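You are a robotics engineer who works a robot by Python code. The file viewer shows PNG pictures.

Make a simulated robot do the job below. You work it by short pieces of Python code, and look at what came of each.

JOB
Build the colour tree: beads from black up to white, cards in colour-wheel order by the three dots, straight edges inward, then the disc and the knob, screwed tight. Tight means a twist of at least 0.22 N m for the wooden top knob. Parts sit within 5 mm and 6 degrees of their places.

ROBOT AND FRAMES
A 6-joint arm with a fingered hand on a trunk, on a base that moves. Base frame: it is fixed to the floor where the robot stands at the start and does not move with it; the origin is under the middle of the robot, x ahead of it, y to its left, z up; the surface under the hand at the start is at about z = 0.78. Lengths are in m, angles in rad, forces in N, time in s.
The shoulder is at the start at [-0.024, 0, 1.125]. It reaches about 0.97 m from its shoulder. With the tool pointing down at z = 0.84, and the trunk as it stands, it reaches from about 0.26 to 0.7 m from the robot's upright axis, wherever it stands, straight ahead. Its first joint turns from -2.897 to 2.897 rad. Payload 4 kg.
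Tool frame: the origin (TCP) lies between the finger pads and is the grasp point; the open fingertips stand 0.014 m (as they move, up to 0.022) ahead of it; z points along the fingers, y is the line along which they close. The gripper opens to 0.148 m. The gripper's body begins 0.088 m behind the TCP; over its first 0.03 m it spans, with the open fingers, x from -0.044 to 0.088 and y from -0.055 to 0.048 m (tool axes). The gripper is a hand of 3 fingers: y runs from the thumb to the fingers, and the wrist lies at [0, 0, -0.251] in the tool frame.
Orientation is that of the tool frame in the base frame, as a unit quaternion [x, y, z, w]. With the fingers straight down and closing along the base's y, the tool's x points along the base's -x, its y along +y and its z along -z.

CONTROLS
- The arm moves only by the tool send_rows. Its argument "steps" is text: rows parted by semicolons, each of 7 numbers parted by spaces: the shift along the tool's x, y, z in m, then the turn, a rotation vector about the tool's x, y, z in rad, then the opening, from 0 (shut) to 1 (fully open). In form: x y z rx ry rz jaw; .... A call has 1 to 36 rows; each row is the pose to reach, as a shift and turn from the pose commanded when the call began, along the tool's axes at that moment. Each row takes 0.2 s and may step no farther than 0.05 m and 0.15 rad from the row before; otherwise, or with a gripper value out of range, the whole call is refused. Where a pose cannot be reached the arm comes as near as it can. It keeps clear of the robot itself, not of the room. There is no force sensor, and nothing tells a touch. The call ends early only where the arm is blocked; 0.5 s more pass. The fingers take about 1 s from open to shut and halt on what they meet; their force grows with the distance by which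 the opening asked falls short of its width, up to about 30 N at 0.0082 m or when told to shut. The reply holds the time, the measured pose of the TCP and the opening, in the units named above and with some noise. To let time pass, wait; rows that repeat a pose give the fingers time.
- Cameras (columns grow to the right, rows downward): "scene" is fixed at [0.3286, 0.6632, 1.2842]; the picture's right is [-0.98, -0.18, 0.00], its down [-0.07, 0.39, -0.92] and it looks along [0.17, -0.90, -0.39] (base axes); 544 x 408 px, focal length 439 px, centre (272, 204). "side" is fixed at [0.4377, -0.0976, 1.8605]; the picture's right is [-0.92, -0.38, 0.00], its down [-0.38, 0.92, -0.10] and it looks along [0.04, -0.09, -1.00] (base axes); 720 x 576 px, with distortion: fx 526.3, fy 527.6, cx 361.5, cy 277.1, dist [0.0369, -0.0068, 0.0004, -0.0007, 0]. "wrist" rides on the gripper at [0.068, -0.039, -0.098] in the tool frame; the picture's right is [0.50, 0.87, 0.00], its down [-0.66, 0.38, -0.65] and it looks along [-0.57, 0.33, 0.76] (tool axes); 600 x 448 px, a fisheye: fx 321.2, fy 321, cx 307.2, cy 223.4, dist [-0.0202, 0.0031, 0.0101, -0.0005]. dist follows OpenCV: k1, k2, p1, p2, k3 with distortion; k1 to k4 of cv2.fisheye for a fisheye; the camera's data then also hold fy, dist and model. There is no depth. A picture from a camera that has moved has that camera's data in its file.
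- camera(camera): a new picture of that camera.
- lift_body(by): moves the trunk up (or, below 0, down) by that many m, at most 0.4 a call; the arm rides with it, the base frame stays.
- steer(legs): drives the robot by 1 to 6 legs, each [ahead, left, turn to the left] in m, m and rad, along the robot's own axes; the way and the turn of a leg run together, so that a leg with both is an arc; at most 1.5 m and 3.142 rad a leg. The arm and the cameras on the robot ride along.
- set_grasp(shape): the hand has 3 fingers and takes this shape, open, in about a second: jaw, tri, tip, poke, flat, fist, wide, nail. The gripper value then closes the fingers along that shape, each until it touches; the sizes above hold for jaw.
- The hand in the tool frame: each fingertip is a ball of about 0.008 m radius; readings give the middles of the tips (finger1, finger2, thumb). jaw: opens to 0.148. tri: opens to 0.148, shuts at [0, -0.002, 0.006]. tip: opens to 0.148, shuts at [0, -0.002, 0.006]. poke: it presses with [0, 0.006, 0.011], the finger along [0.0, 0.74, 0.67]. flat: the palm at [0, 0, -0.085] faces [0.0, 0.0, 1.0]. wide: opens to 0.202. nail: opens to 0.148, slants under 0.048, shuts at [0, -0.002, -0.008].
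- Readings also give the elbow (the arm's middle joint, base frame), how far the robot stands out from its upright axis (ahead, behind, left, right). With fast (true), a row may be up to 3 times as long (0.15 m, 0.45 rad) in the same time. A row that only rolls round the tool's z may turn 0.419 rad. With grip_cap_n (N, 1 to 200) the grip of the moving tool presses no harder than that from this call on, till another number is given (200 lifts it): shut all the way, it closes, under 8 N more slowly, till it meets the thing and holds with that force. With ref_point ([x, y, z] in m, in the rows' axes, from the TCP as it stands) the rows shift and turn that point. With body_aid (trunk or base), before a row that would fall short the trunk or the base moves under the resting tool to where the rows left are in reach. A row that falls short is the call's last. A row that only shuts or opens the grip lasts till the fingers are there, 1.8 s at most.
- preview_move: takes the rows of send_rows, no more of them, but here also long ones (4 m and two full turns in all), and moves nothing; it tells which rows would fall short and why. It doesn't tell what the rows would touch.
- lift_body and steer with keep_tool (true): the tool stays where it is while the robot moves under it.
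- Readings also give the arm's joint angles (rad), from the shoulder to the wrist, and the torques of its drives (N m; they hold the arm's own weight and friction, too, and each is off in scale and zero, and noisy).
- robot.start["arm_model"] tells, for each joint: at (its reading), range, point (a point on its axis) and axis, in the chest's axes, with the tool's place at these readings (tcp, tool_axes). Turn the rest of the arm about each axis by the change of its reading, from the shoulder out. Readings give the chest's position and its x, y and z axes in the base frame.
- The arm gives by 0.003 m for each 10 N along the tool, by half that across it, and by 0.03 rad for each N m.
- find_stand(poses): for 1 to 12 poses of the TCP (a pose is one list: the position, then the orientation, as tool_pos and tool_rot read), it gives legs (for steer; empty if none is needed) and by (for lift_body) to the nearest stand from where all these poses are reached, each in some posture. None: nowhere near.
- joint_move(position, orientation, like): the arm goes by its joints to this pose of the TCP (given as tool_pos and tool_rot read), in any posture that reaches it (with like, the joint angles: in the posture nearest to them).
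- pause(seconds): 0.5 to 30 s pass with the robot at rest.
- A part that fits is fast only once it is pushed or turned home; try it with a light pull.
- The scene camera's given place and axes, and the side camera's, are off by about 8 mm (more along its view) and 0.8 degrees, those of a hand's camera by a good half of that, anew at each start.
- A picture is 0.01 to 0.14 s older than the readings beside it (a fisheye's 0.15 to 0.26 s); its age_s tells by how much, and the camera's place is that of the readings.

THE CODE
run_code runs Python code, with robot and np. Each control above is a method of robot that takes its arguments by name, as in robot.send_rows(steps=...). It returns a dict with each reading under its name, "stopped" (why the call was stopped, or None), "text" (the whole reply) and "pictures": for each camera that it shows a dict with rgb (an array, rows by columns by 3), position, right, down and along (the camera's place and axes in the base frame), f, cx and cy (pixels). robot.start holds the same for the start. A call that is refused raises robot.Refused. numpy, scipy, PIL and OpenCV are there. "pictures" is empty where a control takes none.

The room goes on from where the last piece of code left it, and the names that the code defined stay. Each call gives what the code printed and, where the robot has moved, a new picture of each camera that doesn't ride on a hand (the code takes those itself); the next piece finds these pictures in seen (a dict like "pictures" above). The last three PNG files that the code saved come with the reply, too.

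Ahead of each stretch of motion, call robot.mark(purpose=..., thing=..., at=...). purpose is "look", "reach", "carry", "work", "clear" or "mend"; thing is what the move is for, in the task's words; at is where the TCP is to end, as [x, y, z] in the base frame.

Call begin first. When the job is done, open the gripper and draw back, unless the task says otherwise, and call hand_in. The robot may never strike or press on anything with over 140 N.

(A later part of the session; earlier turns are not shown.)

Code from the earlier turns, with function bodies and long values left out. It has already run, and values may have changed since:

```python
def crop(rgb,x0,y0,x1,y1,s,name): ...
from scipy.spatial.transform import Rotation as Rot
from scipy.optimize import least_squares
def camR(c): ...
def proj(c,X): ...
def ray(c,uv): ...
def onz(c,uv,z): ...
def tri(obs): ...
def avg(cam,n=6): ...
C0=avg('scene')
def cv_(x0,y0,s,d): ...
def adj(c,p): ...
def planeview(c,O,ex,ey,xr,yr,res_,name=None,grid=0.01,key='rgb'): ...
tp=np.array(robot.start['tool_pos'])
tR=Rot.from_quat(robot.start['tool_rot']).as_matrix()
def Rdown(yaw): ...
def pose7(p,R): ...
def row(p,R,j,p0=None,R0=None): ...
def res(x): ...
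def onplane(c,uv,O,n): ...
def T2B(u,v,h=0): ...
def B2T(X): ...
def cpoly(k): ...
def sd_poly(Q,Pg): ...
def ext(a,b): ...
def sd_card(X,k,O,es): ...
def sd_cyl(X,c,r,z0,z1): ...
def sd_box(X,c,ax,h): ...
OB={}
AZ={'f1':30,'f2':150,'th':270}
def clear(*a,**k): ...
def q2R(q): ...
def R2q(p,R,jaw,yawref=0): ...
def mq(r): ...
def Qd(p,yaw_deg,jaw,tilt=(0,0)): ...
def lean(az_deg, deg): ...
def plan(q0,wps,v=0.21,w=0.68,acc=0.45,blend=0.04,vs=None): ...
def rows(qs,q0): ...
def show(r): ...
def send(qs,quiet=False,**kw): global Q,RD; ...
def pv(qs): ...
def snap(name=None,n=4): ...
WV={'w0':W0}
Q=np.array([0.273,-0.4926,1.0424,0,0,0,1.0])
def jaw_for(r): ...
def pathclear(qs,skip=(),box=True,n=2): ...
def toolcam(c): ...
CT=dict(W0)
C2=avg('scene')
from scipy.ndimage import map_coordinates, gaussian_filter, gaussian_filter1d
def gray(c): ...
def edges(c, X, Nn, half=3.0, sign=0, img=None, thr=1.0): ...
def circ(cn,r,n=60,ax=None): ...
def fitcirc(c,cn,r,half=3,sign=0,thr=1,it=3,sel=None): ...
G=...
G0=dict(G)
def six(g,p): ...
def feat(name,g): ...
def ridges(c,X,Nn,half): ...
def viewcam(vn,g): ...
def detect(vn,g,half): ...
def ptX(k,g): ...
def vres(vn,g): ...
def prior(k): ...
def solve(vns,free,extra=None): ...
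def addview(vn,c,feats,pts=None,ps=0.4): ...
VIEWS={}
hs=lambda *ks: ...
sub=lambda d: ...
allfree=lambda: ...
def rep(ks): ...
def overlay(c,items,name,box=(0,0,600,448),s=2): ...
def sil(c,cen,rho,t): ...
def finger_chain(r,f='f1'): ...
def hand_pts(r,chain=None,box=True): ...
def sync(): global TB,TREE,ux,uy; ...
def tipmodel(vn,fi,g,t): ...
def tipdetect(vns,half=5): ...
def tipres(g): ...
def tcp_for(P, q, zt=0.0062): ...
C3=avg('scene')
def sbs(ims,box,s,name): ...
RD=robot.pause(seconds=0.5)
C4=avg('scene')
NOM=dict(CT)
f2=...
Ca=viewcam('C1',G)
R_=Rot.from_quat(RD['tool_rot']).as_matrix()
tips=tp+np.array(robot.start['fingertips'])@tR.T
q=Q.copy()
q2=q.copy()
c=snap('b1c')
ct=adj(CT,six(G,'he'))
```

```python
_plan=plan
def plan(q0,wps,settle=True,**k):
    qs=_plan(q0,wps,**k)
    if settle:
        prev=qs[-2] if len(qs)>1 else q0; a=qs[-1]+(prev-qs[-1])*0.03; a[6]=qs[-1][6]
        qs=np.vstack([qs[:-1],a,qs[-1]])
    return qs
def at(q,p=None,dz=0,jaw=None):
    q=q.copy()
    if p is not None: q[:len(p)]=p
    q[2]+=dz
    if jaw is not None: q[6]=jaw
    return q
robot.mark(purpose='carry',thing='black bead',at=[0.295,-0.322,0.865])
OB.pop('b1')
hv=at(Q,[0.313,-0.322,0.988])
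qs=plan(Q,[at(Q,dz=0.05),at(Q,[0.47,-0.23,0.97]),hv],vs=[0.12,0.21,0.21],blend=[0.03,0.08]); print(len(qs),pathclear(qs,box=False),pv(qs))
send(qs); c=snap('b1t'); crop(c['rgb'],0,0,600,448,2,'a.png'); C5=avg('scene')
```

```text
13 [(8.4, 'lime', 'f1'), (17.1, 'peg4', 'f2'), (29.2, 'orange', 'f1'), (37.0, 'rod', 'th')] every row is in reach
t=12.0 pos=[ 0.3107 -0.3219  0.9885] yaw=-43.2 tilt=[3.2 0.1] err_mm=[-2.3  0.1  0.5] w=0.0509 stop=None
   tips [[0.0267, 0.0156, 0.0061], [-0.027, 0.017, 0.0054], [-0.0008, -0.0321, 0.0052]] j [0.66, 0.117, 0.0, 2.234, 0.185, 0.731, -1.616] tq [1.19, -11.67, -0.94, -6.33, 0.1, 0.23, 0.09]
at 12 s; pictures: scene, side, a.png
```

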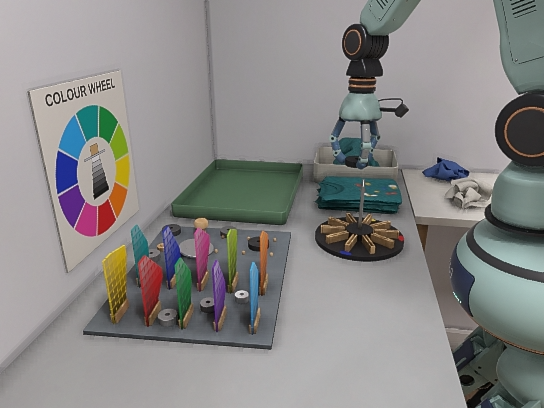

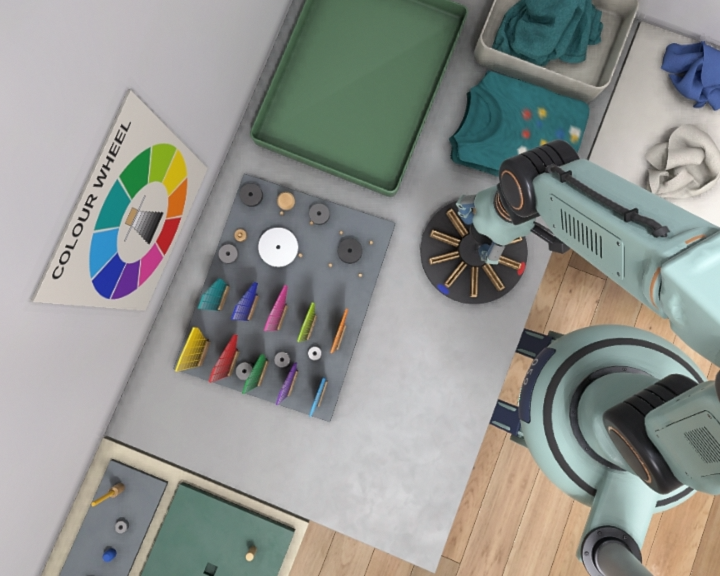

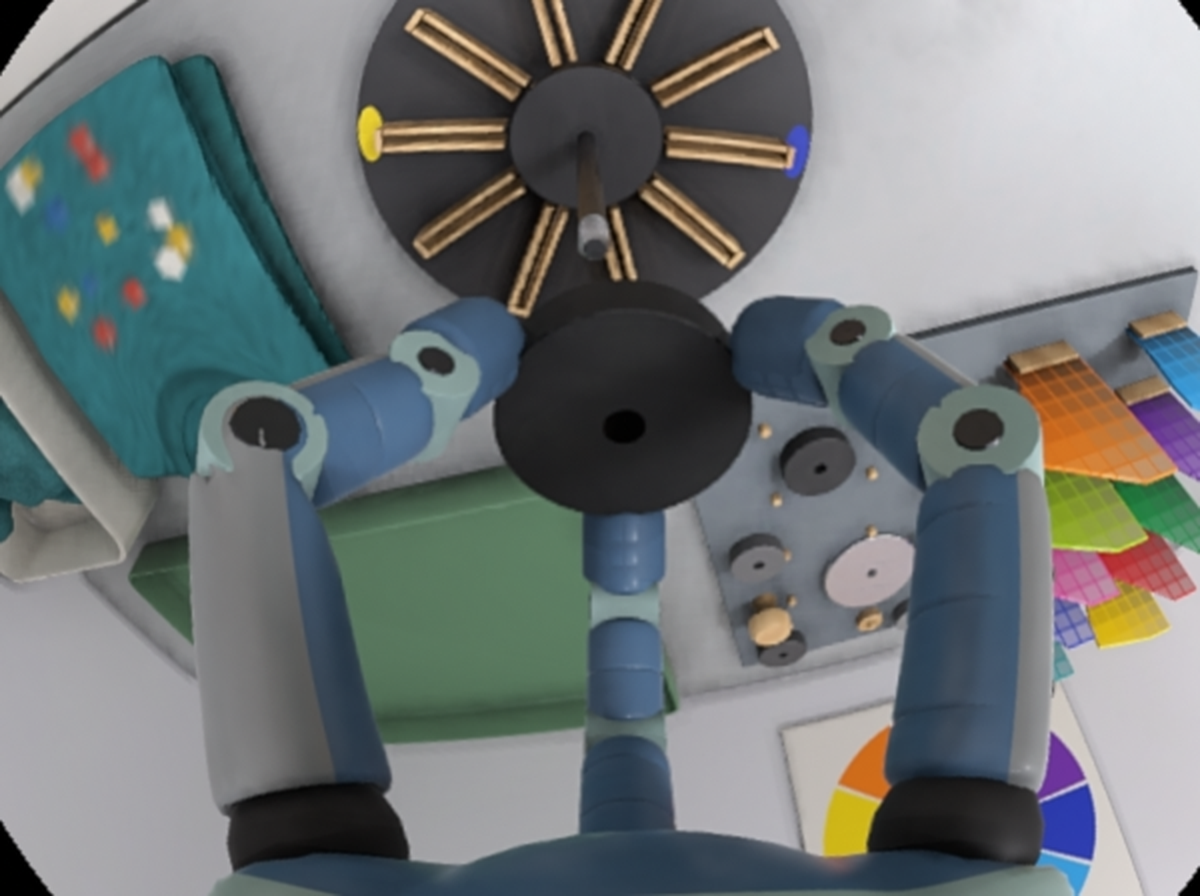

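```python
TCP_=np.array([0.0682,-0.0393,-0.0978]); _R=np.mean([toolcam(c)[1] for c in WV.values()],0); u_,s_,v_=np.linalg.svd(_R); TCR=u_@v_
CT['position']=TCP_; CT['right'],CT['down'],CT['along']=TCR
def fuse(c):
    if 'raw' not in c: c['raw']={k:c[k].copy() for k in('position','right','down','along')}
    rd=c['rd']; R=Rot.from_quat(rd['tool_rot']).as_matrix(); p=np.array(rd['tool_pos'])+R@TCP_
    c['position']=0.7*p+0.3*c['raw']['position']; M=0.5*TCR@R.T+0.5*camR(c['raw']); u_,s_,v_=np.linalg.svd(M); c['right'],c['down'],c['along']=u_@v_
    return c
for c in WV.values(): fuse(c)
_snap=snap
def snap(name=None,n=4): return fuse(_snap(name,n))
_feat=feat
def feat(name,g):
    if name[0]=='rim': return circ([g[name[1]+'x'],g[name[1]+'y'],g['zb']],g[name[1]+'r'],60)
    return _feat(name,g)
def detect(vn,g,half):
    V=VIEWS[vn]; gray(V['c']); c=viewcam(vn,g); V['obs']=[]
    for f in V['feats']:
        X,N=feat(f,g)
        if f[0]=='slots': e,n,ok=ridges(c,X,N,half)
        else:
            sign={'hole':1,'dhole':1,'hub':-1}.get(f[0],0)
            e,st,ok=edges(c,X,N,half,sign,thr=2.5)
            uv=proj(c,X); tg=proj(c,X+np.cross(N,[0,0,1])*1e-4)-uv; tg/=np.linalg.norm(tg,axis=1)[:,None]; n=np.c_[-tg[:,1],tg[:,0]]
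        ok&=((X-c['position'])@camR(c)[2]>0.02)
        if ok.sum()>2: V['obs'].append((f,np.where(ok)[0],e[ok],n[ok]))
LAG={'b1h','b1g'}
def prior(k):
    if k[:2]=='he' and len(k)==3: return 0,(0.003 if k[2] in 'xyz' else 0.005)
    if k[0] in 'SC' and len(k)==2: return 0,({'x':.005,'y':.005,'z':.01}.get(k[1],0.008))
    if k[-2:-1]=='_': return 0,(0.0005 if k[-1] in 'xyz' else 0.0015)*(5 if k[:-2] in LAG else 1)
    if k in('ox','oy'): return 0,0.001
    if k=='oth': return 0,0.001
    return G0.get(k,G[k]),(0.02 if k not in('rh','wall','rhub','rend','rdisc') else 0.002)
G['b1r']=0.027
crop(WV['b1t']['rgb'],270,50,330,140,12,'a.png'); crop(WV['b1t']['rgb'],335,190,475,345,7,'b.png'); crop(WV['b1t']['rgb'],225,125,400,270,7,'c.png')
```

```text
at 12 s; pictures: a.png, b.png, c.png
```

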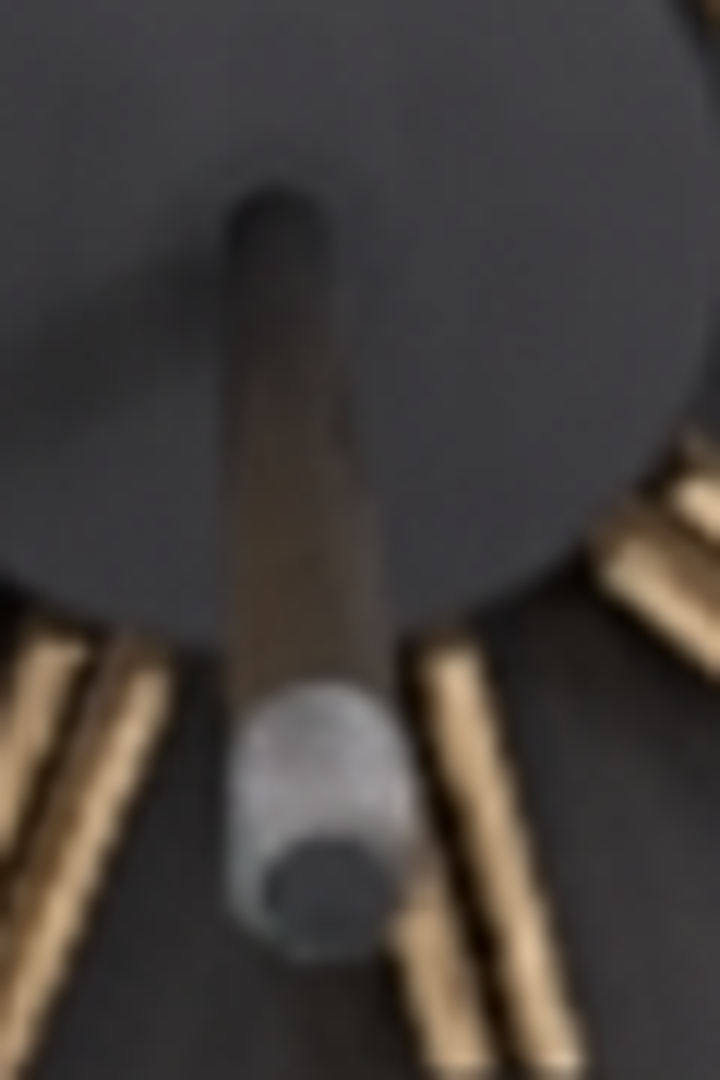

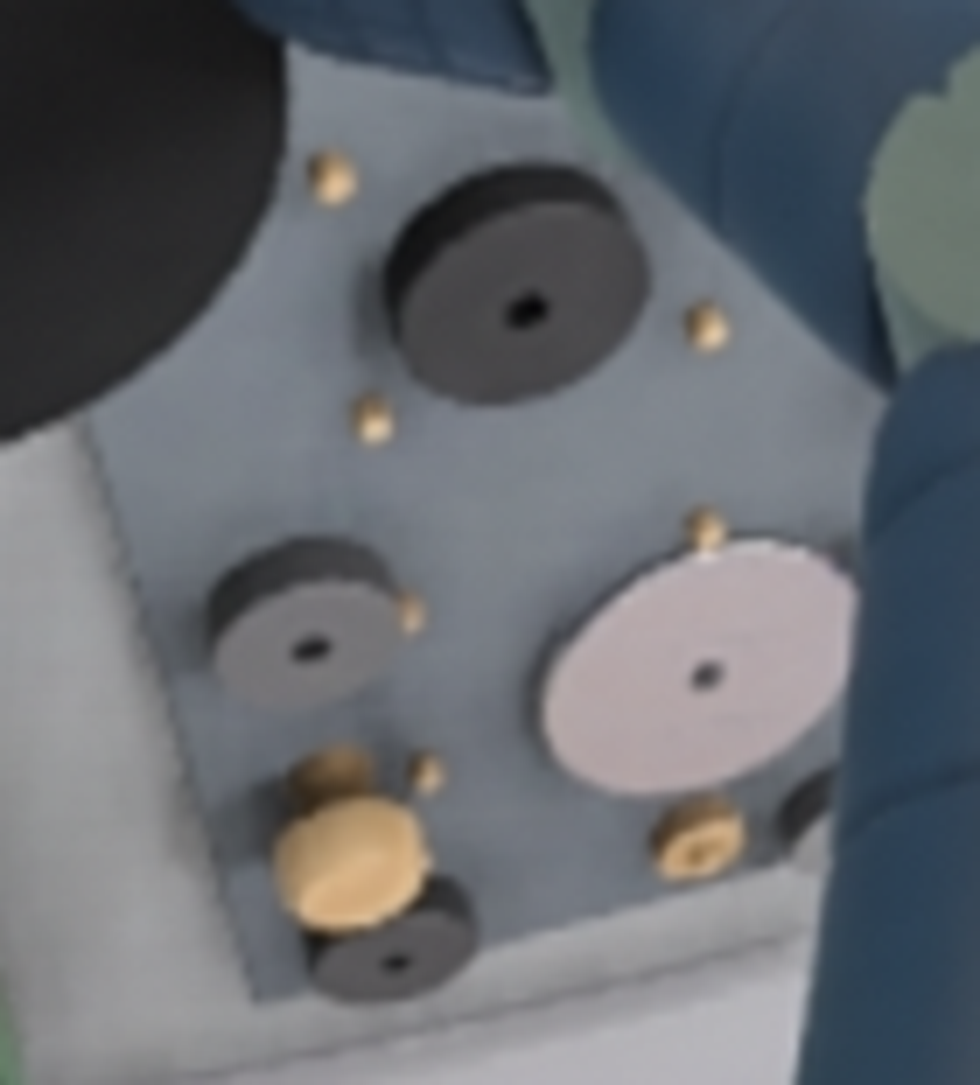

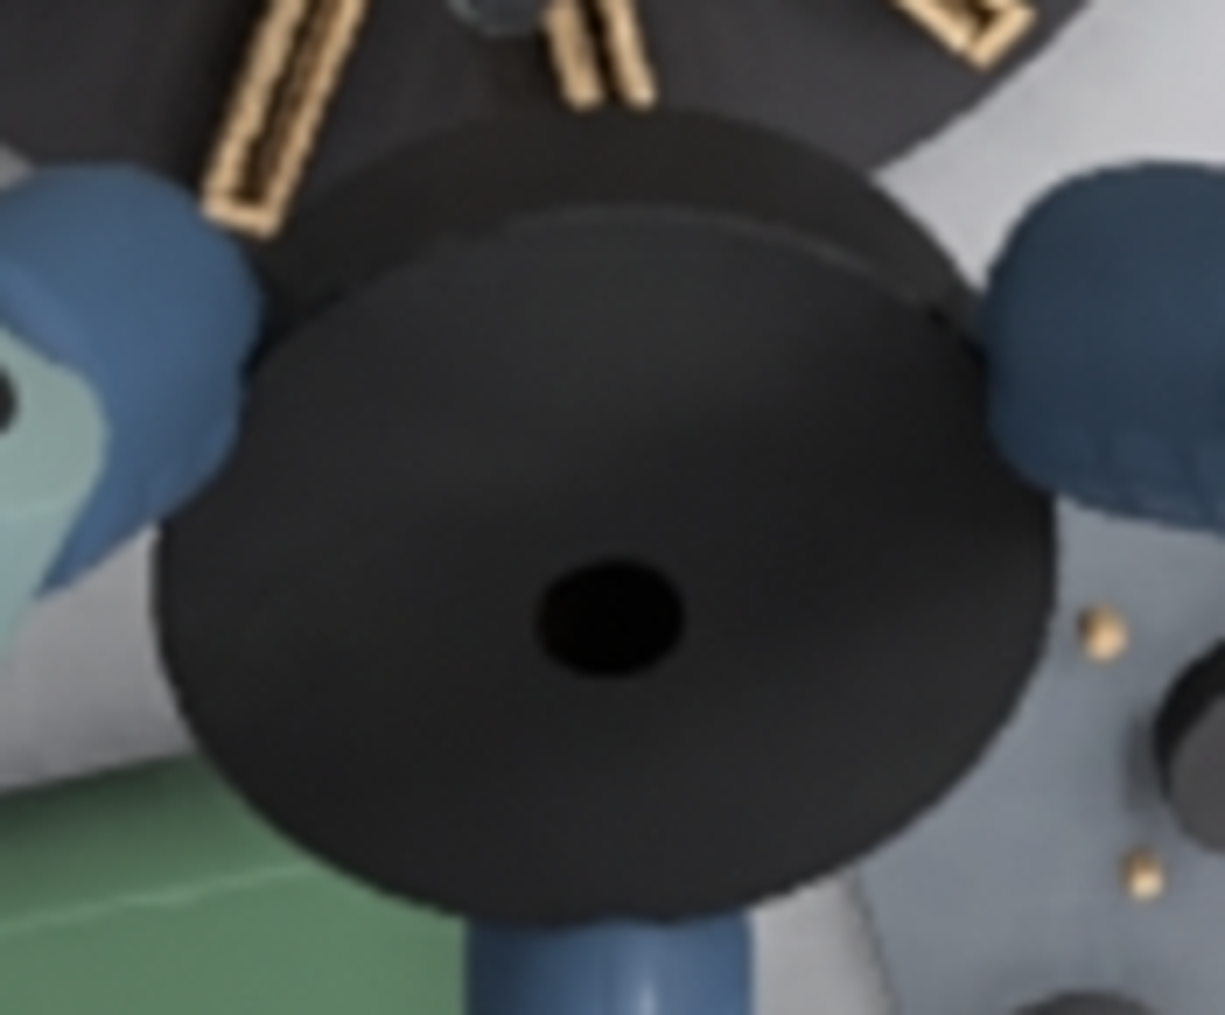

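```python
addview('b1t',WV['b1t'],[('slots',),('hub',)],{**cv_(335,190,7,dict(b2=(526,311),b4=(311,650),b3=(396,962),disc=(706,675),p1=(333,180),p2=(708,327),p3=(374,422),p4=(707,530),A=(256,1003))),**cv_(270,50,12,dict(rt=(329,889)))})
VIEWS['b1h']['feats']=hs('b1','b3','b4','b5','b7')+[('rim','b1')]
VIEWS['b1g']['feats']=hs('b1')+[('rim','b1')]; VIEWS['b1g']['pts']=cv_(0,0,2,dict(b1=(620,416),b3=(513,799),b5=(777,760)))
for k in('p1','p2','p4'): VIEWS['b1h']['pts'].pop(k,None)
CAL=lambda:[k for k in G if k not in('tdel','trho','Bx','By','trth','ztr','LU','LV','zd','dx','dy','rdisc')]
sd=solve(list(VIEWS),CAL())
for half in (2.5,1.5,1.2):
    for vn in VIEWS: detect(vn,G,half)
    sd=solve(list(VIEWS),CAL())
HE=['he'+n for n in 'xyzabc']
rep(['tx','ty','tth','zs','zh','zb','zrod','b1x','b1y','b1r','rh','rhub','rend','wall','PBz','PAz','PCz']+HE)
for vn in VIEWS: r=vres(vn,G); print(vn,len(r),np.median(np.abs(r)).round(2), (six(G,vn+'_')*1000).round(1) if vn[0] not in 'SC' else '', {k:(proj(viewcam(vn,G),ptX(k,G))[0]-uv).round(2).tolist() for k,uv in VIEWS[vn]['pts'].items() if k=='rt'})
def heldfit(c,R,x0=None,T=0.0155,name=None,fitT=False,tiltsd=0.05,half=5,rh=None):
    # pose of a held bead in the tool frame: centre of top face, tilt
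    ct=adj(CT,six(G,'he')); ct['rgbf']=c['rgbf']; ct['rgb']=c['rgb']; ct['g']=np.sqrt(c['rgbf'].mean(2))*16
    x=np.r_[x0,T] if len(x0)==5 else np.array(x0); xs=x.copy(); rh=rh or G['rh']
    def mod(x):
        ax=Rot.from_rotvec([x[3],x[4],0]).as_matrix()[:,2]
        A,EA=circ(x[:3],R,90,x[3:5]); B,EB=circ(x[:3]+ax*x[5],R,90,x[3:5]); H,EH=circ(x[:3],rh,30,x[3:5])
        return np.vstack([A,B,H]),np.vstack([EA,EB,EH]),ax
    for h in (half,half*0.6,2,1.5):
        X,E,ax=mod(x); e,st,ok=edges(ct,X,E,h,0,thr=1.5); v=ct['position']-X; v/=np.linalg.norm(v,axis=1)[:,None]; fac=(v*E).sum(1)
        az=np.degrees(np.arctan2(E[:,1],E[:,0])); nearf=np.min([np.abs((az-a+180)%360-180) for a in AZ.values()],0)<np.degrees(0.0105/R)
        kind=np.repeat([0,1,2],[90,90,30]); ok&=~((kind==1)&(fac<0.1))&~((kind<2)&nearf)
        uv=proj(ct,X); tg=proj(ct,X+np.cross(E,ax)*1e-4)-uv; tg/=np.linalg.norm(tg,axis=1)[:,None]; n=np.c_[-tg[:,1],tg[:,0]]
        bev=np.where((kind==0)&(fac>0),0.4,1.0)
        f=lambda x:np.r_[(((proj(ct,mod(x)[0])-e)*n).sum(1)*bev)[ok]/0.3,(x[3:5]-xs[3:5])/tiltsd,(x[5]-T)/(0.003 if fitT else 0.0001)]
        s=least_squares(f,x,loss='cauchy',x_scale=[1e-3]*3+[1e-2]*2+[1e-3]); x=s.x
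    if name:
        X=mod(x)[0]; uv=proj(ct,X); b=(int(uv[:,0].min()-15),int(uv[:,1].min()-15),int(uv[:,0].max()+15),int(uv[:,1].max()+15)); overlay(c,[(uv,(255,0,0)),(e[ok],(0,255,0))],name,b,6)
    return x,float(np.median(np.abs(s.fun)))
def ccen(t):
    t=np.array(t)[:,:2]; A=2*(t[1:]-t[0]); b=(t[1:]**2).sum(1)-(t[0]**2).sum(); cc=np.linalg.solve(A,b); return cc,np.linalg.norm(t[0]-cc)
ct=adj(CT,six(G,'he'))
for vn in ('b1c','b1t'):
    X=onz(ct,[[311.5,213]],0.002)[0]; x,m=heldfit(WV[vn],G['b1r'],[*X,0,0],fitT=True,name='a.png'); print(vn,(x[[0,1,2,5]]*1000).round(2),np.degrees(x[3:5]),m,ccen(WV[vn]['rd']['fingertips']))
    up=Rot.from_quat(WV[vn]['rd']['tool_rot']).as_matrix()@Rot.from_rotvec([x[3],x[4],0]).as_matrix()[:,2]; print('  axis in base',up)
```

```text
tx=294.36±1.23 ty=-320.90±1.14 tth=13.51±2.69 zs=807.50±2.59 zh=807.07±2.59 zb=800.05±2.60 zrod=934.98±2.48 b1x=542.91±1.33 b1y=-155.17±1.40 b1r=26.64±0.13 rh=4.13±0.05 rhub=32.95±0.14 rend=92.27±0.35 wall=3.93±0.04 PBz=784.79±2.66 PAz=784.51±2.85 PCz=784.31±2.68 hex=-1.35±1.19 hey=-1.33±1.79 hez=-1.89±2.12 hea=-5.37±1.54 heb=4.69±1.96 hec=-0.79±2.25
S1 214 0.17  {'rt': [-0.04, 0.16]}
C1 28 0.22  {'rt': [0.12, -0.08]}
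w0 244 0.18 [-0.  -0.2 -0.  -0.1  0.   0.5] {'rt': [-0.01, -0.22]}
w1 249 0.17 [ 0.   0.1  0.1 -0.1 -0.2  0.9] {'rt': [0.7, 0.5]}
b1h 146 0.31 [-1.3 -1.   1.1 -0.5  0.7 -1.3] {}
b1g 77 0.66 [ 0.1  0.1  0.   5.8 -0.4  0.2] {}
b1t 225 0.18 [ 0.   0.  -0.1  0.2 -0.5 -1. ] {'rt': [-0.03, -0.13]}
b1c [-1.61  1.9   3.63 14.13] [ 1.567  -1.0851] 0.5673886617763558 (array([-0.0002, -0.0002]), np.float64(0.031889335573265246))
  axis in base [-0.0095  0.0205 -0.9997]
b1t [-1.6   2.15  3.56 14.06] [ 2.6061 -1.2098] 0.4012810389073193 (array([-0.0006, -0.0004]), np.float64(0.031654826408539935))
  axis in base [-0.017   0.0088 -0.9998]
at 12 s; pictures: a.png
```

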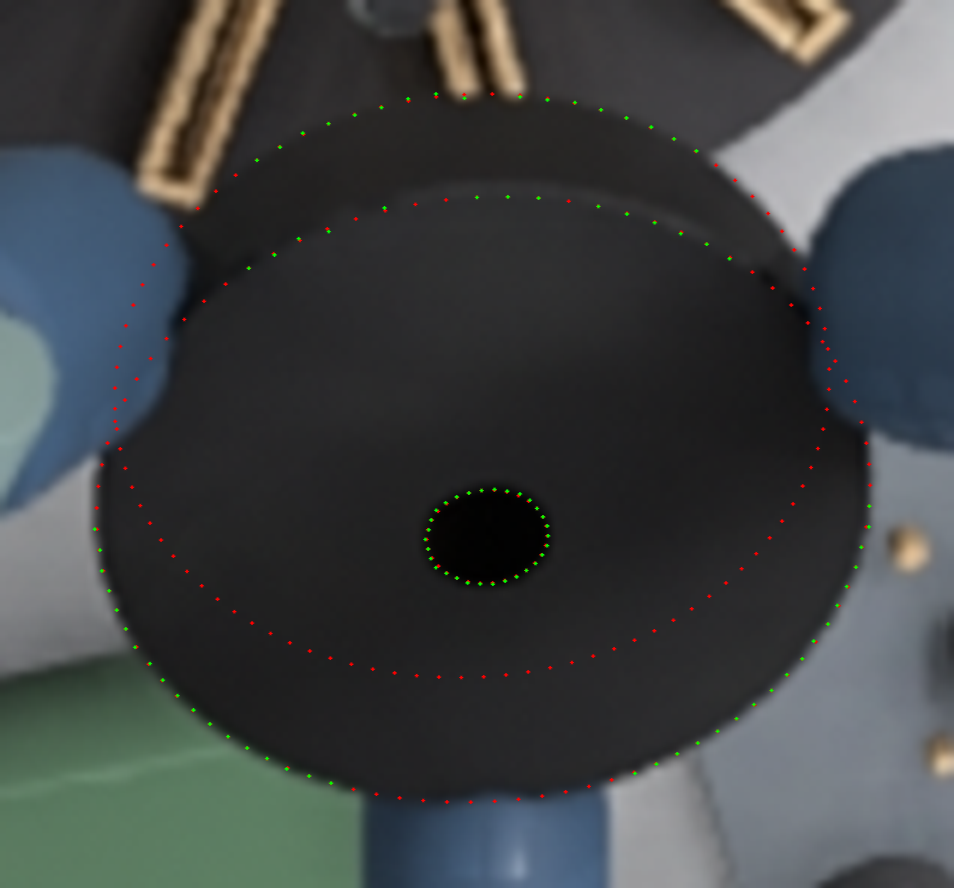

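```python
def bead_sil(cam,cen,ax,R,T,b,rh,n=120):
    # cen: centre of top face, ax: unit vector from top to bottom
    a=np.cross(ax,[0.3,0.9,0.1]); a/=np.linalg.norm(a); bb=np.cross(ax,a); t=np.linspace(0,2*np.pi,n,endpoint=False); E=np.cos(t)[:,None]*a+np.sin(t)[:,None]*bb
    v=cen+E*R-cam['position']; Tg=np.cross(E,ax); N=np.cross(Tg,v); N*=np.sign((N*E).sum(1))[:,None]; N/=np.linalg.norm(N,axis=1)[:,None]
    prof=np.array([(R-b,0),(R,b),(R,T-b),(R-b,T)]); sc_=prof[None,:,0]*(N*E).sum(1)[:,None]+prof[None,:,1]*(N@ax)[:,None]; k=sc_.argmax(1)
    X=cen+E*prof[k,0:1]+ax*prof[k,1:2]; Eh=E[::4]
    return np.vstack([X,cen+Eh*rh]),np.vstack([N,Eh]),np.vstack([Tg,Tg[::4]])
BP=dict(T=0.0155,b=0.0008,rh=0.00425,dR=0.0)
def beadfit(cam,c,cen,ax,R,free=('c','tilt'),tips=None,name=None,half=5,P_=None,tiltsd=0.05):
    P_=dict(P_ or BP); cam=dict(cam); cam['rgbf']=c['rgbf']; cam['g']=np.sqrt(c['rgbf'].mean(2))*16; ax=np.asarray(ax,float)
    a=np.cross(ax,[0,1,0]); a/=np.linalg.norm(a); bb=np.cross(ax,a)
    x0=np.r_[cen,0,0,P_['T'],P_['b'],P_['rh'],R+P_['dR']]; x=x0.copy()
    sdv=np.array([1,1,1 if 'c' in free else 1e-5]+[tiltsd if 'tilt' in free else 1e-5]*2+[0.003 if k in free else 1e-6 for k in('T','b','rh','R')])
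    def mod(x):
        v=ax+a*x[3]+bb*x[4]; v/=np.linalg.norm(v); return (*bead_sil(cam,x[:3],v,x[8],x[5],x[6],x[7]),v)
    for h in (half,half*0.6,2,1.5):
        X,N,Tg,v=mod(x); e,st,ok=edges(cam,X,N,h,0,thr=1.5); uv=proj(cam,X)
        if tips is not None:
            for t in tips:
                d=np.asarray(t)-cam['position']; D=np.linalg.norm(d); ok[:120]&=np.linalg.norm(uv[:120]-proj(cam,t),axis=1)>321*0.0115/D
        tg=proj(cam,X+Tg*1e-4)-uv; tg/=np.linalg.norm(tg,axis=1)[:,None]; n=np.c_[-tg[:,1],tg[:,0]]
        f=lambda x:((proj(cam,mod(x)[0])-e)*n).sum(1)[ok]/0.25
        for _ in range(4):
            r=f(x); w=1/(1+r**2); J=np.stack([(f(x+np.eye(9)[i]*1e-6)-r)/1e-6 for i in range(9)],1)
            H=J.T@(J*w[:,None])+np.diag(1/sdv**2); x=x+np.linalg.solve(H,-J.T@(w*r)-(x-x0)/sdv**2)
    X,N,Tg,v=mod(x)
    if name:
        uv=proj(cam,X); b=(int(uv[:,0].min()-15),int(uv[:,1].min()-15),int(uv[:,0].max()+15),int(uv[:,1].max()+15)); overlay(c,[(uv,(255,0,0)),(e[ok],(0,255,0))],name,b,6)
    return dict(c=x[:3],ax=v,T=x[5],b=x[6],rh=x[7],R=x[8],res=float(np.median(np.abs(f(x)))),n=int(ok.sum()))
def tipsB(c): return np.array(c['rd']['tool_pos'])+np.array(c['rd']['fingertips'])@Rot.from_quat(c['rd']['tool_rot']).as_matrix().T
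def pr(d): print({k:(np.round(v*1000,2) if k not in('res','n') else round(v,2)) for k,v in d.items()})
for vn,uv in (('b1h',(323,137)),('b1g',(310,208)),('b1g3',(310.3,211.5)),('b1c',(311.5,212.5))):
    c=WV[vn]; cam=viewcam(vn,G) if vn in VIEWS else adj(c,six(G,'he'))
    d=beadfit(cam,c,onz(cam,[uv],G['zb'])[0],[0,0,-1],0.027,free=('T','b','rh','R'),tips=tipsB(c),name={'b1g':'a.png','b1h':'b.png'}.get(vn)); print(vn,end=' '); pr(d)
```

```text
b1h {'c': array([ 543.07, -155.23,  800.05]), 'ax': array([   -0.,     0., -1000.]), 'T': np.float64(14.28), 'b': np.float64(0.8), 'rh': np.float64(3.97), 'R': np.float64(26.83), 'res': 0.52, 'n': 149}
b1g {'c': array([ 543.3 , -155.3 ,  800.05]), 'ax': array([    0.,     0., -1000.]), 'T': np.float64(14.4), 'b': np.float64(0.54), 'rh': np.float64(4.14), 'R': np.float64(26.66), 'res': 0.57, 'n': 143}
b1g3 {'c': array([ 544.84, -155.11,  800.05]), 'ax': array([   -0.,    -0., -1000.]), 'T': np.float64(14.58), 'b': np.float64(0.45), 'rh': np.float64(4.22), 'R': np.float64(26.8), 'res': 0.53, 'n': 125}
b1c {'c': array([ 545.38, -155.36,  800.05]), 'ax': array([    0.,     0., -1000.]), 'T': np.float64(14.63), 'b': np.float64(0.45), 'rh': np.float64(4.26), 'R': np.float64(26.81), 'res': 0.65, 'n': 113}
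at 12 s; pictures: b.png, a.png
```

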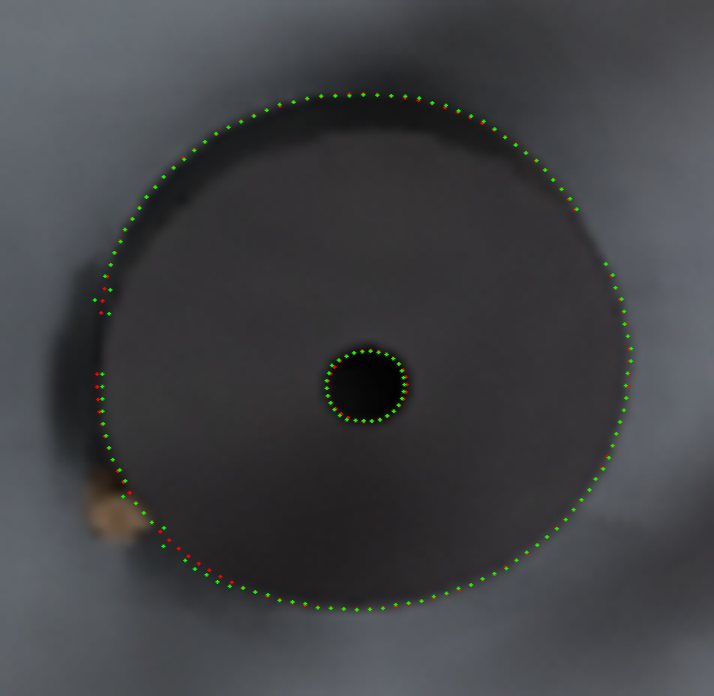

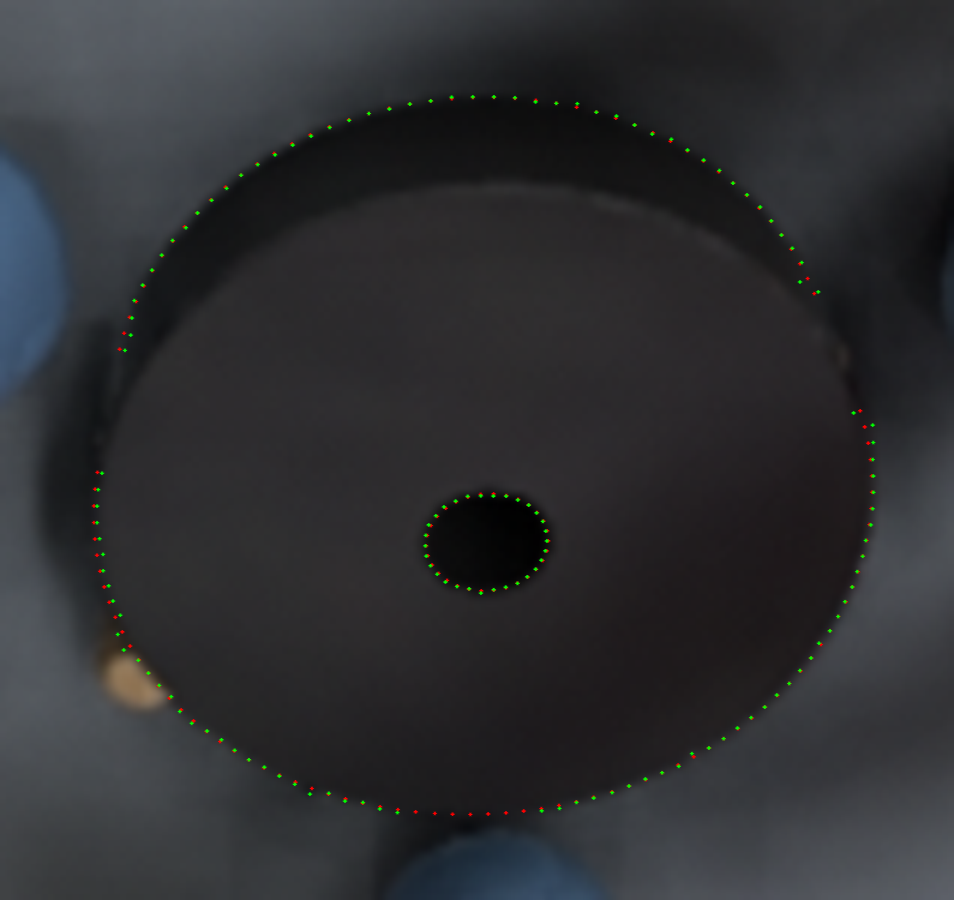

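```python
BP.update(T=0.0146,b=0.0005,rh=0.00422,dR=-0.0002)
def localize(vn,feats=(('slots',),('hub',)),pts=None,halfs=(4,2.5,1.5)):
    addview(vn,WV[vn],list(feats),pts); fr=[vn+'_'+n for n in 'xyzabc']
    for h in halfs: detect(vn,G,h); s=solve([vn],fr)
    r=vres(vn,G); print('loc',vn,len(r),np.median(np.abs(r)).round(2),(six(G,vn+'_')*1000).round(2)); return viewcam(vn,G)
def toolpose(cam): # true tool pose from a localized wrist camera
    ct=adj(CT,six(G,'he')); R=camR(cam).T@camR(ct); return cam['position']-R@ct['position'],R
def held(vn,R,zt=0.004,name=None,ax0=None,**k):
    c=WV[vn]; ct=adj(CT,six(G,'he')); g=gaussian_filter(c['rgbf'].mean(2),2)
    uv0=proj(ct,[[-0.001,0.001,zt]])[0]; x0,y0=uv0.astype(int)-18; sub_=g[y0:y0+37,x0:x0+37]; iy,ix=np.unravel_index(sub_.argmin(),sub_.shape)
    m=(sub_<(sub_.min()+np.median(sub_))/2); from scipy.ndimage import label,center_of_mass
    lb,_=label(m); cy,cx=center_of_mass(lb==lb[iy,ix]); X=onz(ct,[[x0+cx,y0+cy]],zt)[0]
    ax=Rot.from_quat(c['rd']['tool_rot']).as_matrix().T@[0,0,-1.] if ax0 is None else ax0
    d=beadfit(ct,c,X,ax,R,tips=c['rd']['fingertips'],name=name,**k); pr(d); print('  tips centre',ccen(c['rd']['fingertips'])); return d
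def bead_err(vn,d):
    p,R=toolpose(viewcam(vn,G)); ax=R@d['ax']; top=p+R@d['c']; bot=top+ax*0.015
    e=np.array([G['tx'],G['ty'],G['zrod']])-bot; print('rod-bottom mm',(e*1000).round(2),'bead tilt deg',np.degrees(ax[:2]).round(2),'tool',p.round(4),'tool-cmd',((p-Q[:3])*1000).round(2)); return e,ax,p,R
d1=held('b1t',0.027,name='a.png'); e,ax,p,R=bead_err('b1t',d1)
```

```text
{'c': array([-1.76,  2.24,  3.72]), 'ax': array([-34.05, -35.64, 998.78]), 'T': np.float64(14.6), 'b': np.float64(0.5), 'rh': np.float64(4.22), 'R': np.float64(26.8), 'res': 0.48, 'n': 109}
  tips centre (array([-0.0006, -0.0004]), np.float64(0.031654826408539935))
rod-bottom mm [-19.63   0.05 -34.43] bead tilt deg [0.01 0.38] tool [ 0.3112 -0.3217  0.9881] tool-cmd [-1.82  0.31  0.1 ]
at 12 s; pictures: a.png
```

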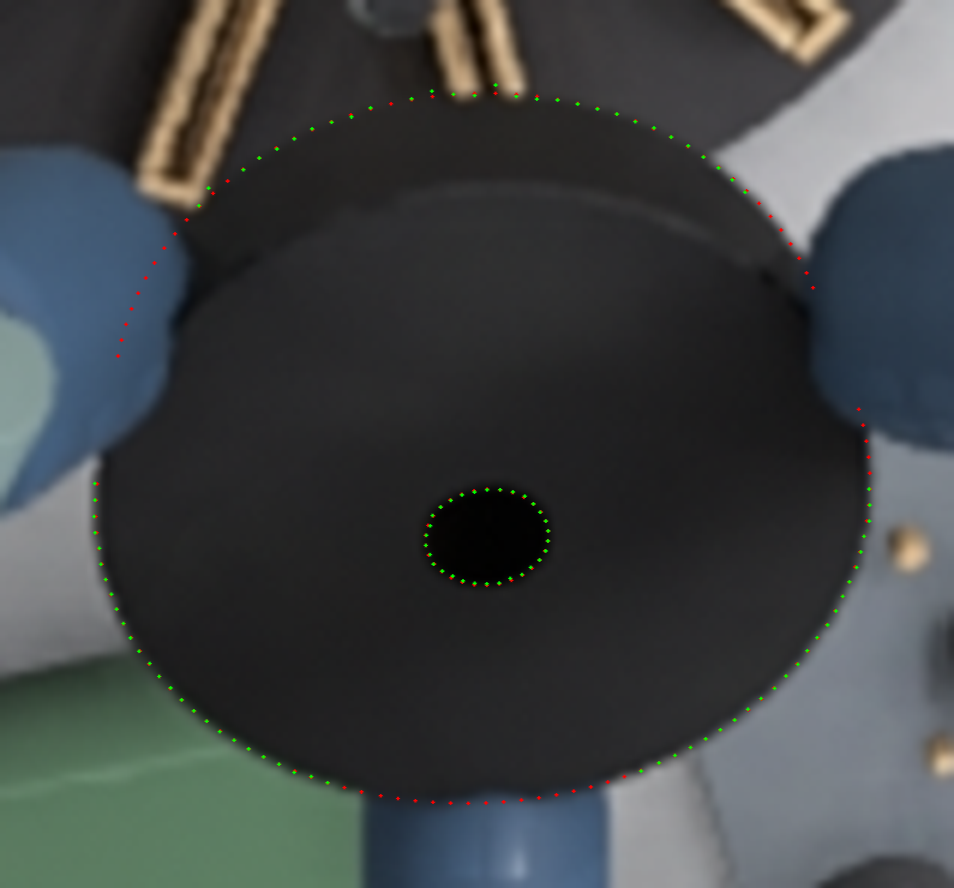

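```python
t=at(Q,Q[:3]+e+[-0.0009,0,0.004])
send(plan(Q,[at(t,dz=0.014),t],v=0.08,blend=0.012)); c=snap('b1u'); localize('b1u'); d1=held('b1u',0.027); e,ax,p,R=bead_err('b1u',d1)
overlay(c,[(proj(viewcam('b1u',G),feat(f,G)[0]),(255,0,0)) for f in VIEWS['b1u']['feats']],'a.png')
C6=avg('scene'); crop(C6['rgb'],325,120,405,215,10,'b.png')
```

```text
t=13.3 pos=[ 0.2904 -0.3222  0.9591] yaw=-43.1 tilt=[3.  0.2] err_mm=[-2.1 -0.3  1.5] w=0.0509 stop=None
   tips [[0.0267, 0.0156, 0.0061], [-0.027, 0.017, 0.0054], [-0.0008, -0.0321, 0.0052]] j [0.689, 0.154, 0.0, 2.307, 0.213, 0.625, -1.681] tq [2.24, -11.61, -0.97, -5.03, 0.19, 0.05, 0.05]
loc b1u 188 0.18 [ 0.15 -0.08 -0.28  0.24 -0.42 -0.66]
{'c': array([-1.72,  2.27,  3.7 ]), 'ax': array([-32.62, -37.13, 998.78]), 'T': np.float64(14.6), 'b': np.float64(0.5), 'rh': np.float64(4.22), 'R': np.float64(26.8), 'res': 0.56, 'n': 106}
  tips centre (array([-0.0006, -0.0004]), np.float64(0.031654826408539935))
rod-bottom mm [ 0.62  0.48 -5.05] bead tilt deg [-0.21  0.27] tool [ 0.291  -0.3221  0.9587] tool-cmd [-1.47 -0.19  1.13]
at 13 s; pictures: scene, side, a.png, b.png
```

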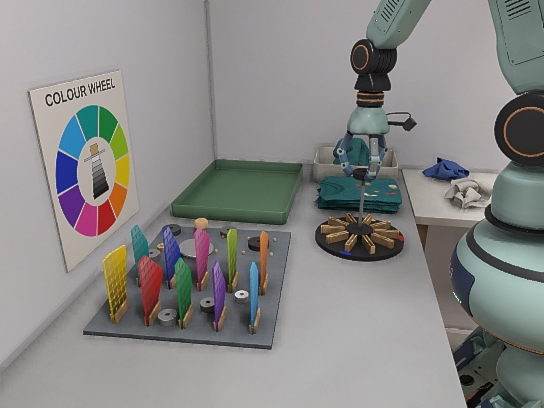

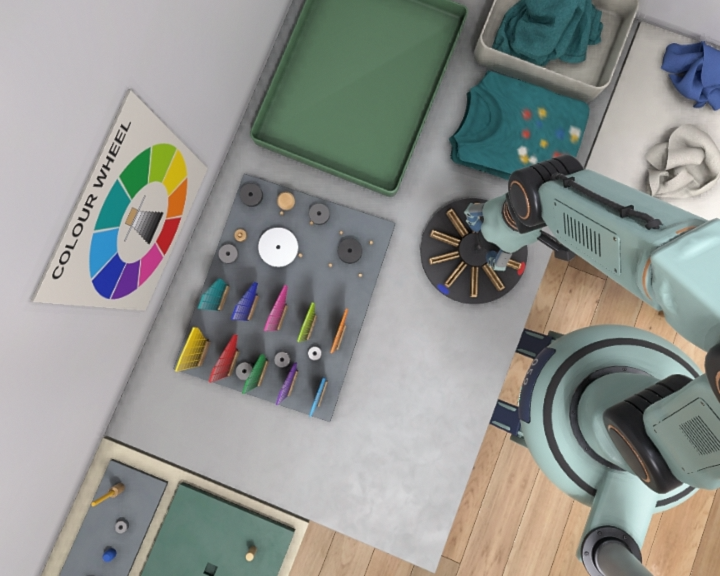

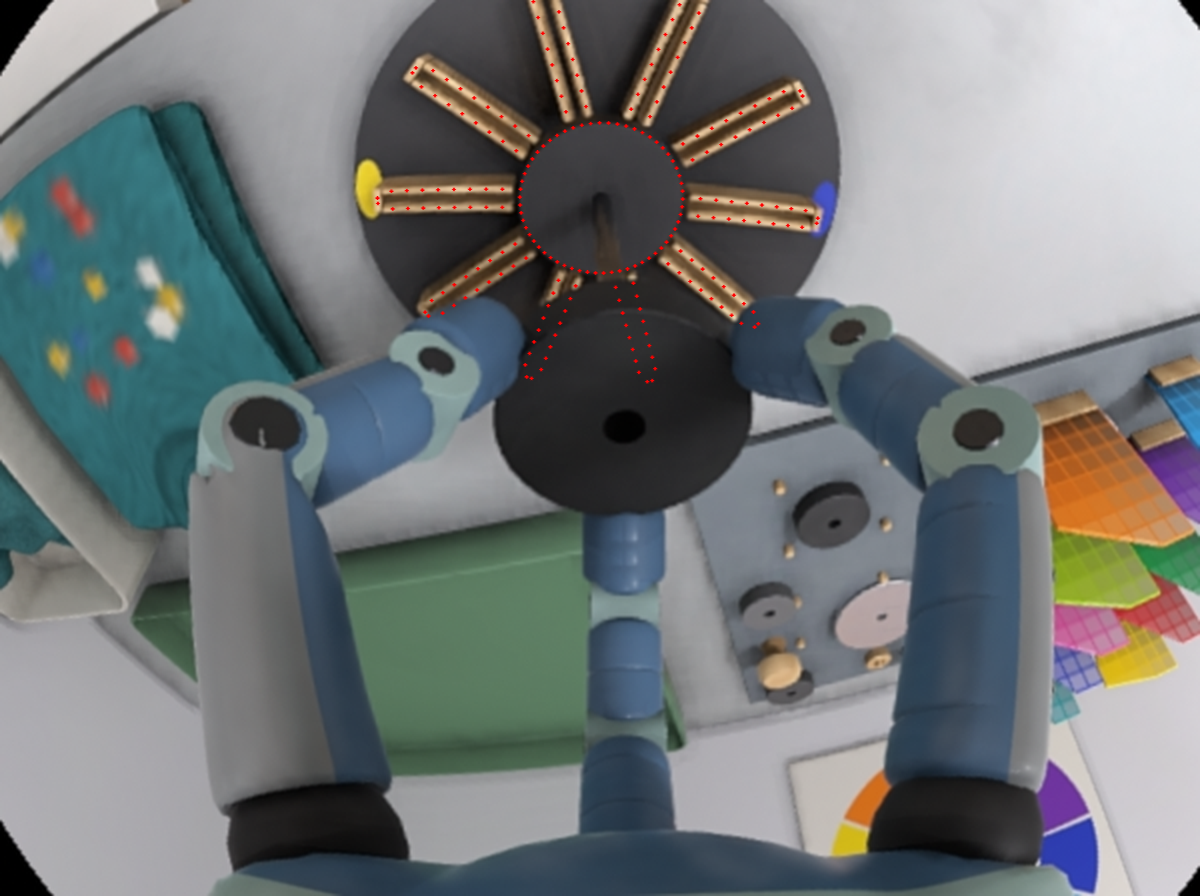

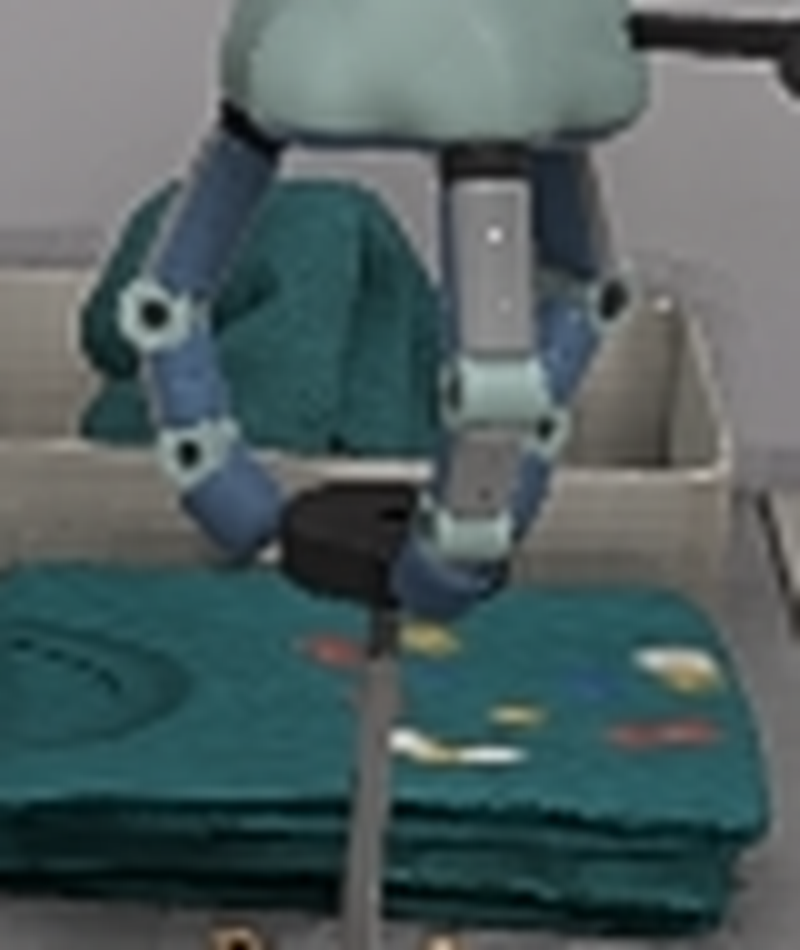

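```python
t=at(Q,Q[:3]+[e[0],e[1],0])
send(plan(Q,[at(t,dz=-0.003),at(t,dz=-0.015)],v=0.025,blend=0.002)); c=snap('b1v'); localize('b1v'); d=held('b1v',0.027,name='a.png'); e,ax,p,R=bead_err('b1v',d)
```

```text
t=14.3 pos=[ 0.2928 -0.3205  0.9422] yaw=-43.1 tilt=[3.2 0.2] err_mm=[-0.3  1.  -0.4] w=0.0509 stop=None
   tips [[0.027, 0.0162, 0.0048], [-0.027, 0.017, 0.0054], [-0.0008, -0.0321, 0.0052]] j [0.681, 0.192, 0.0, 2.318, 0.227, 0.578, -1.691] tq [1.44, -12.27, -0.6, -5.55, 0.26, 0.07, 0.0]
loc b1v 179 0.19 [-0.31 -0.5   0.88 -0.78 -0.45 -0.34]
{'c': array([-1.84,  2.29,  3.92]), 'ax': array([-37.65, -31.72, 998.79]), 'T': np.float64(14.6), 'b': np.float64(0.5), 'rh': np.float64(4.22), 'R': np.float64(26.8), 'res': 0.5, 'n': 108}
  tips centre (array([-0.0002, -0.0003]), np.float64(0.031838529232852485))
rod-bottom mm [-1.01 -0.5  10.83] bead tilt deg [0.11 0.32] tool [ 0.2924 -0.3211  0.9431] tool-cmd [-0.64  0.35  0.48]
at 14 s; pictures: scene, side, a.png
```

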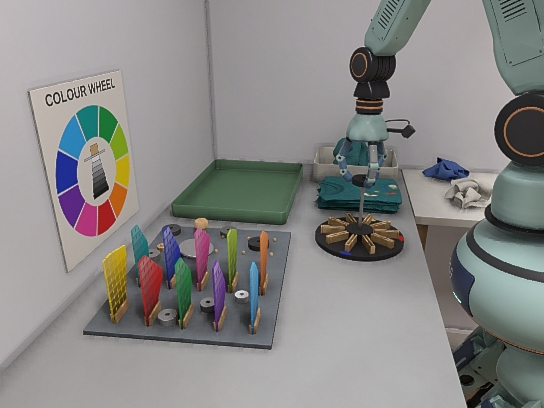

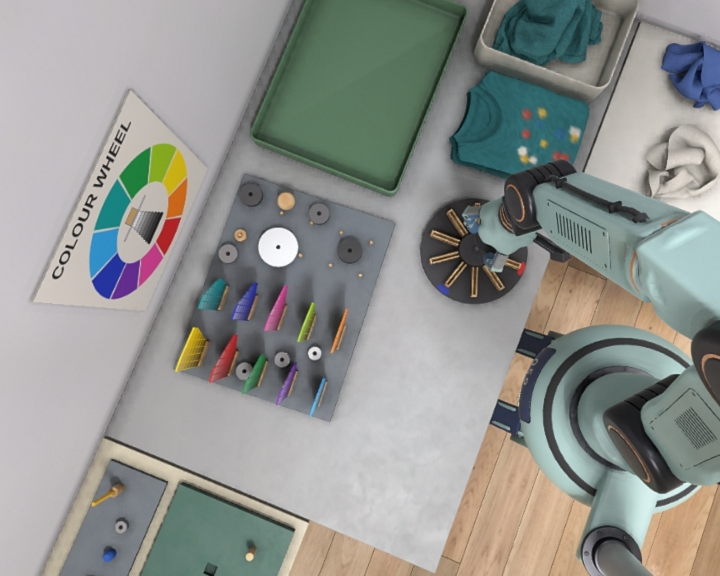

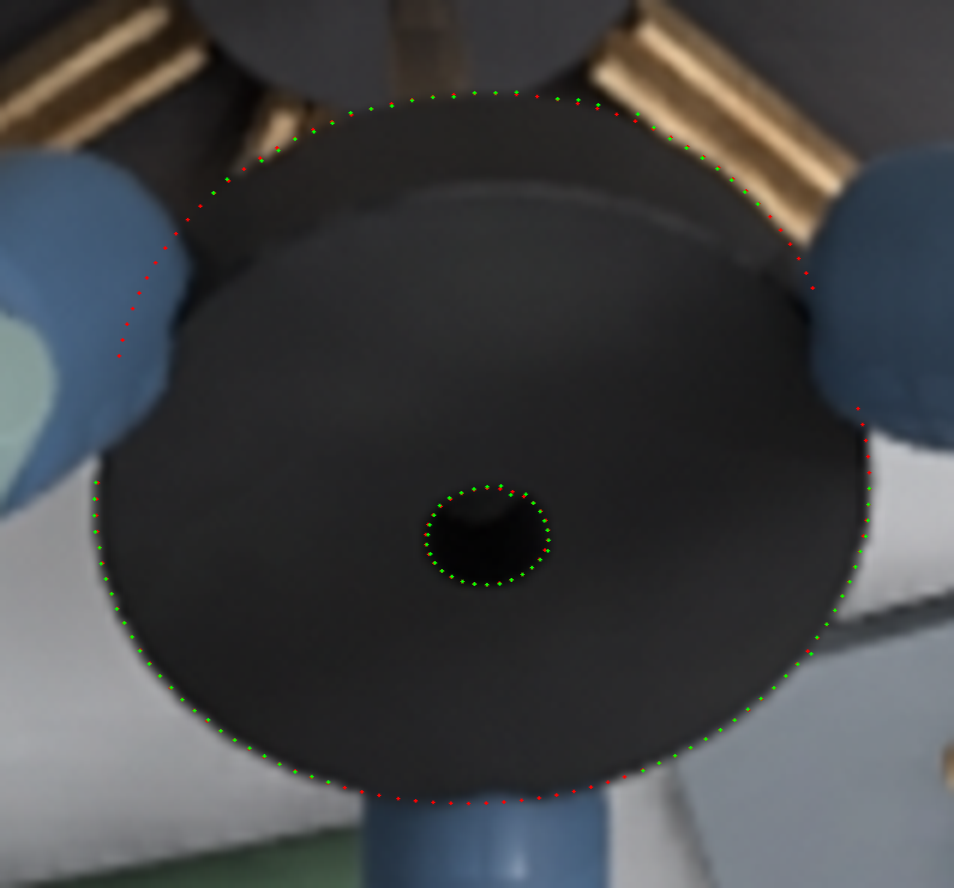

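```python
t=at(Q,[Q[0]-0.0006,Q[1]-0.0003,0.859])
qs=plan(Q,[t],v=0.09,settle=False); send(qs); c=snap('b1w'); C7=avg('scene'); crop(C7['rgb'],320,150,410,260,9,'b.png'); crop(c['rgb'],0,0,600,448,2,'a.png')
```

```text
t=16.0 pos=[ 0.2923 -0.3219  0.8587] yaw=-43.1 tilt=[3.  0.2] err_mm=[-0.2 -0.1 -0.3] w=0.0515 stop=None
   tips [[0.027, 0.0162, 0.0048], [-0.0269, 0.017, 0.004], [-0.0008, -0.0321, 0.0052]] j [0.663, 0.421, 0.0, 2.335, 0.375, 0.339, -1.838] tq [2.4, -14.45, -0.95, -3.85, 0.3, 0.05, 0.03]
at 16 s; pictures: scene, side, b.png, a.png
```

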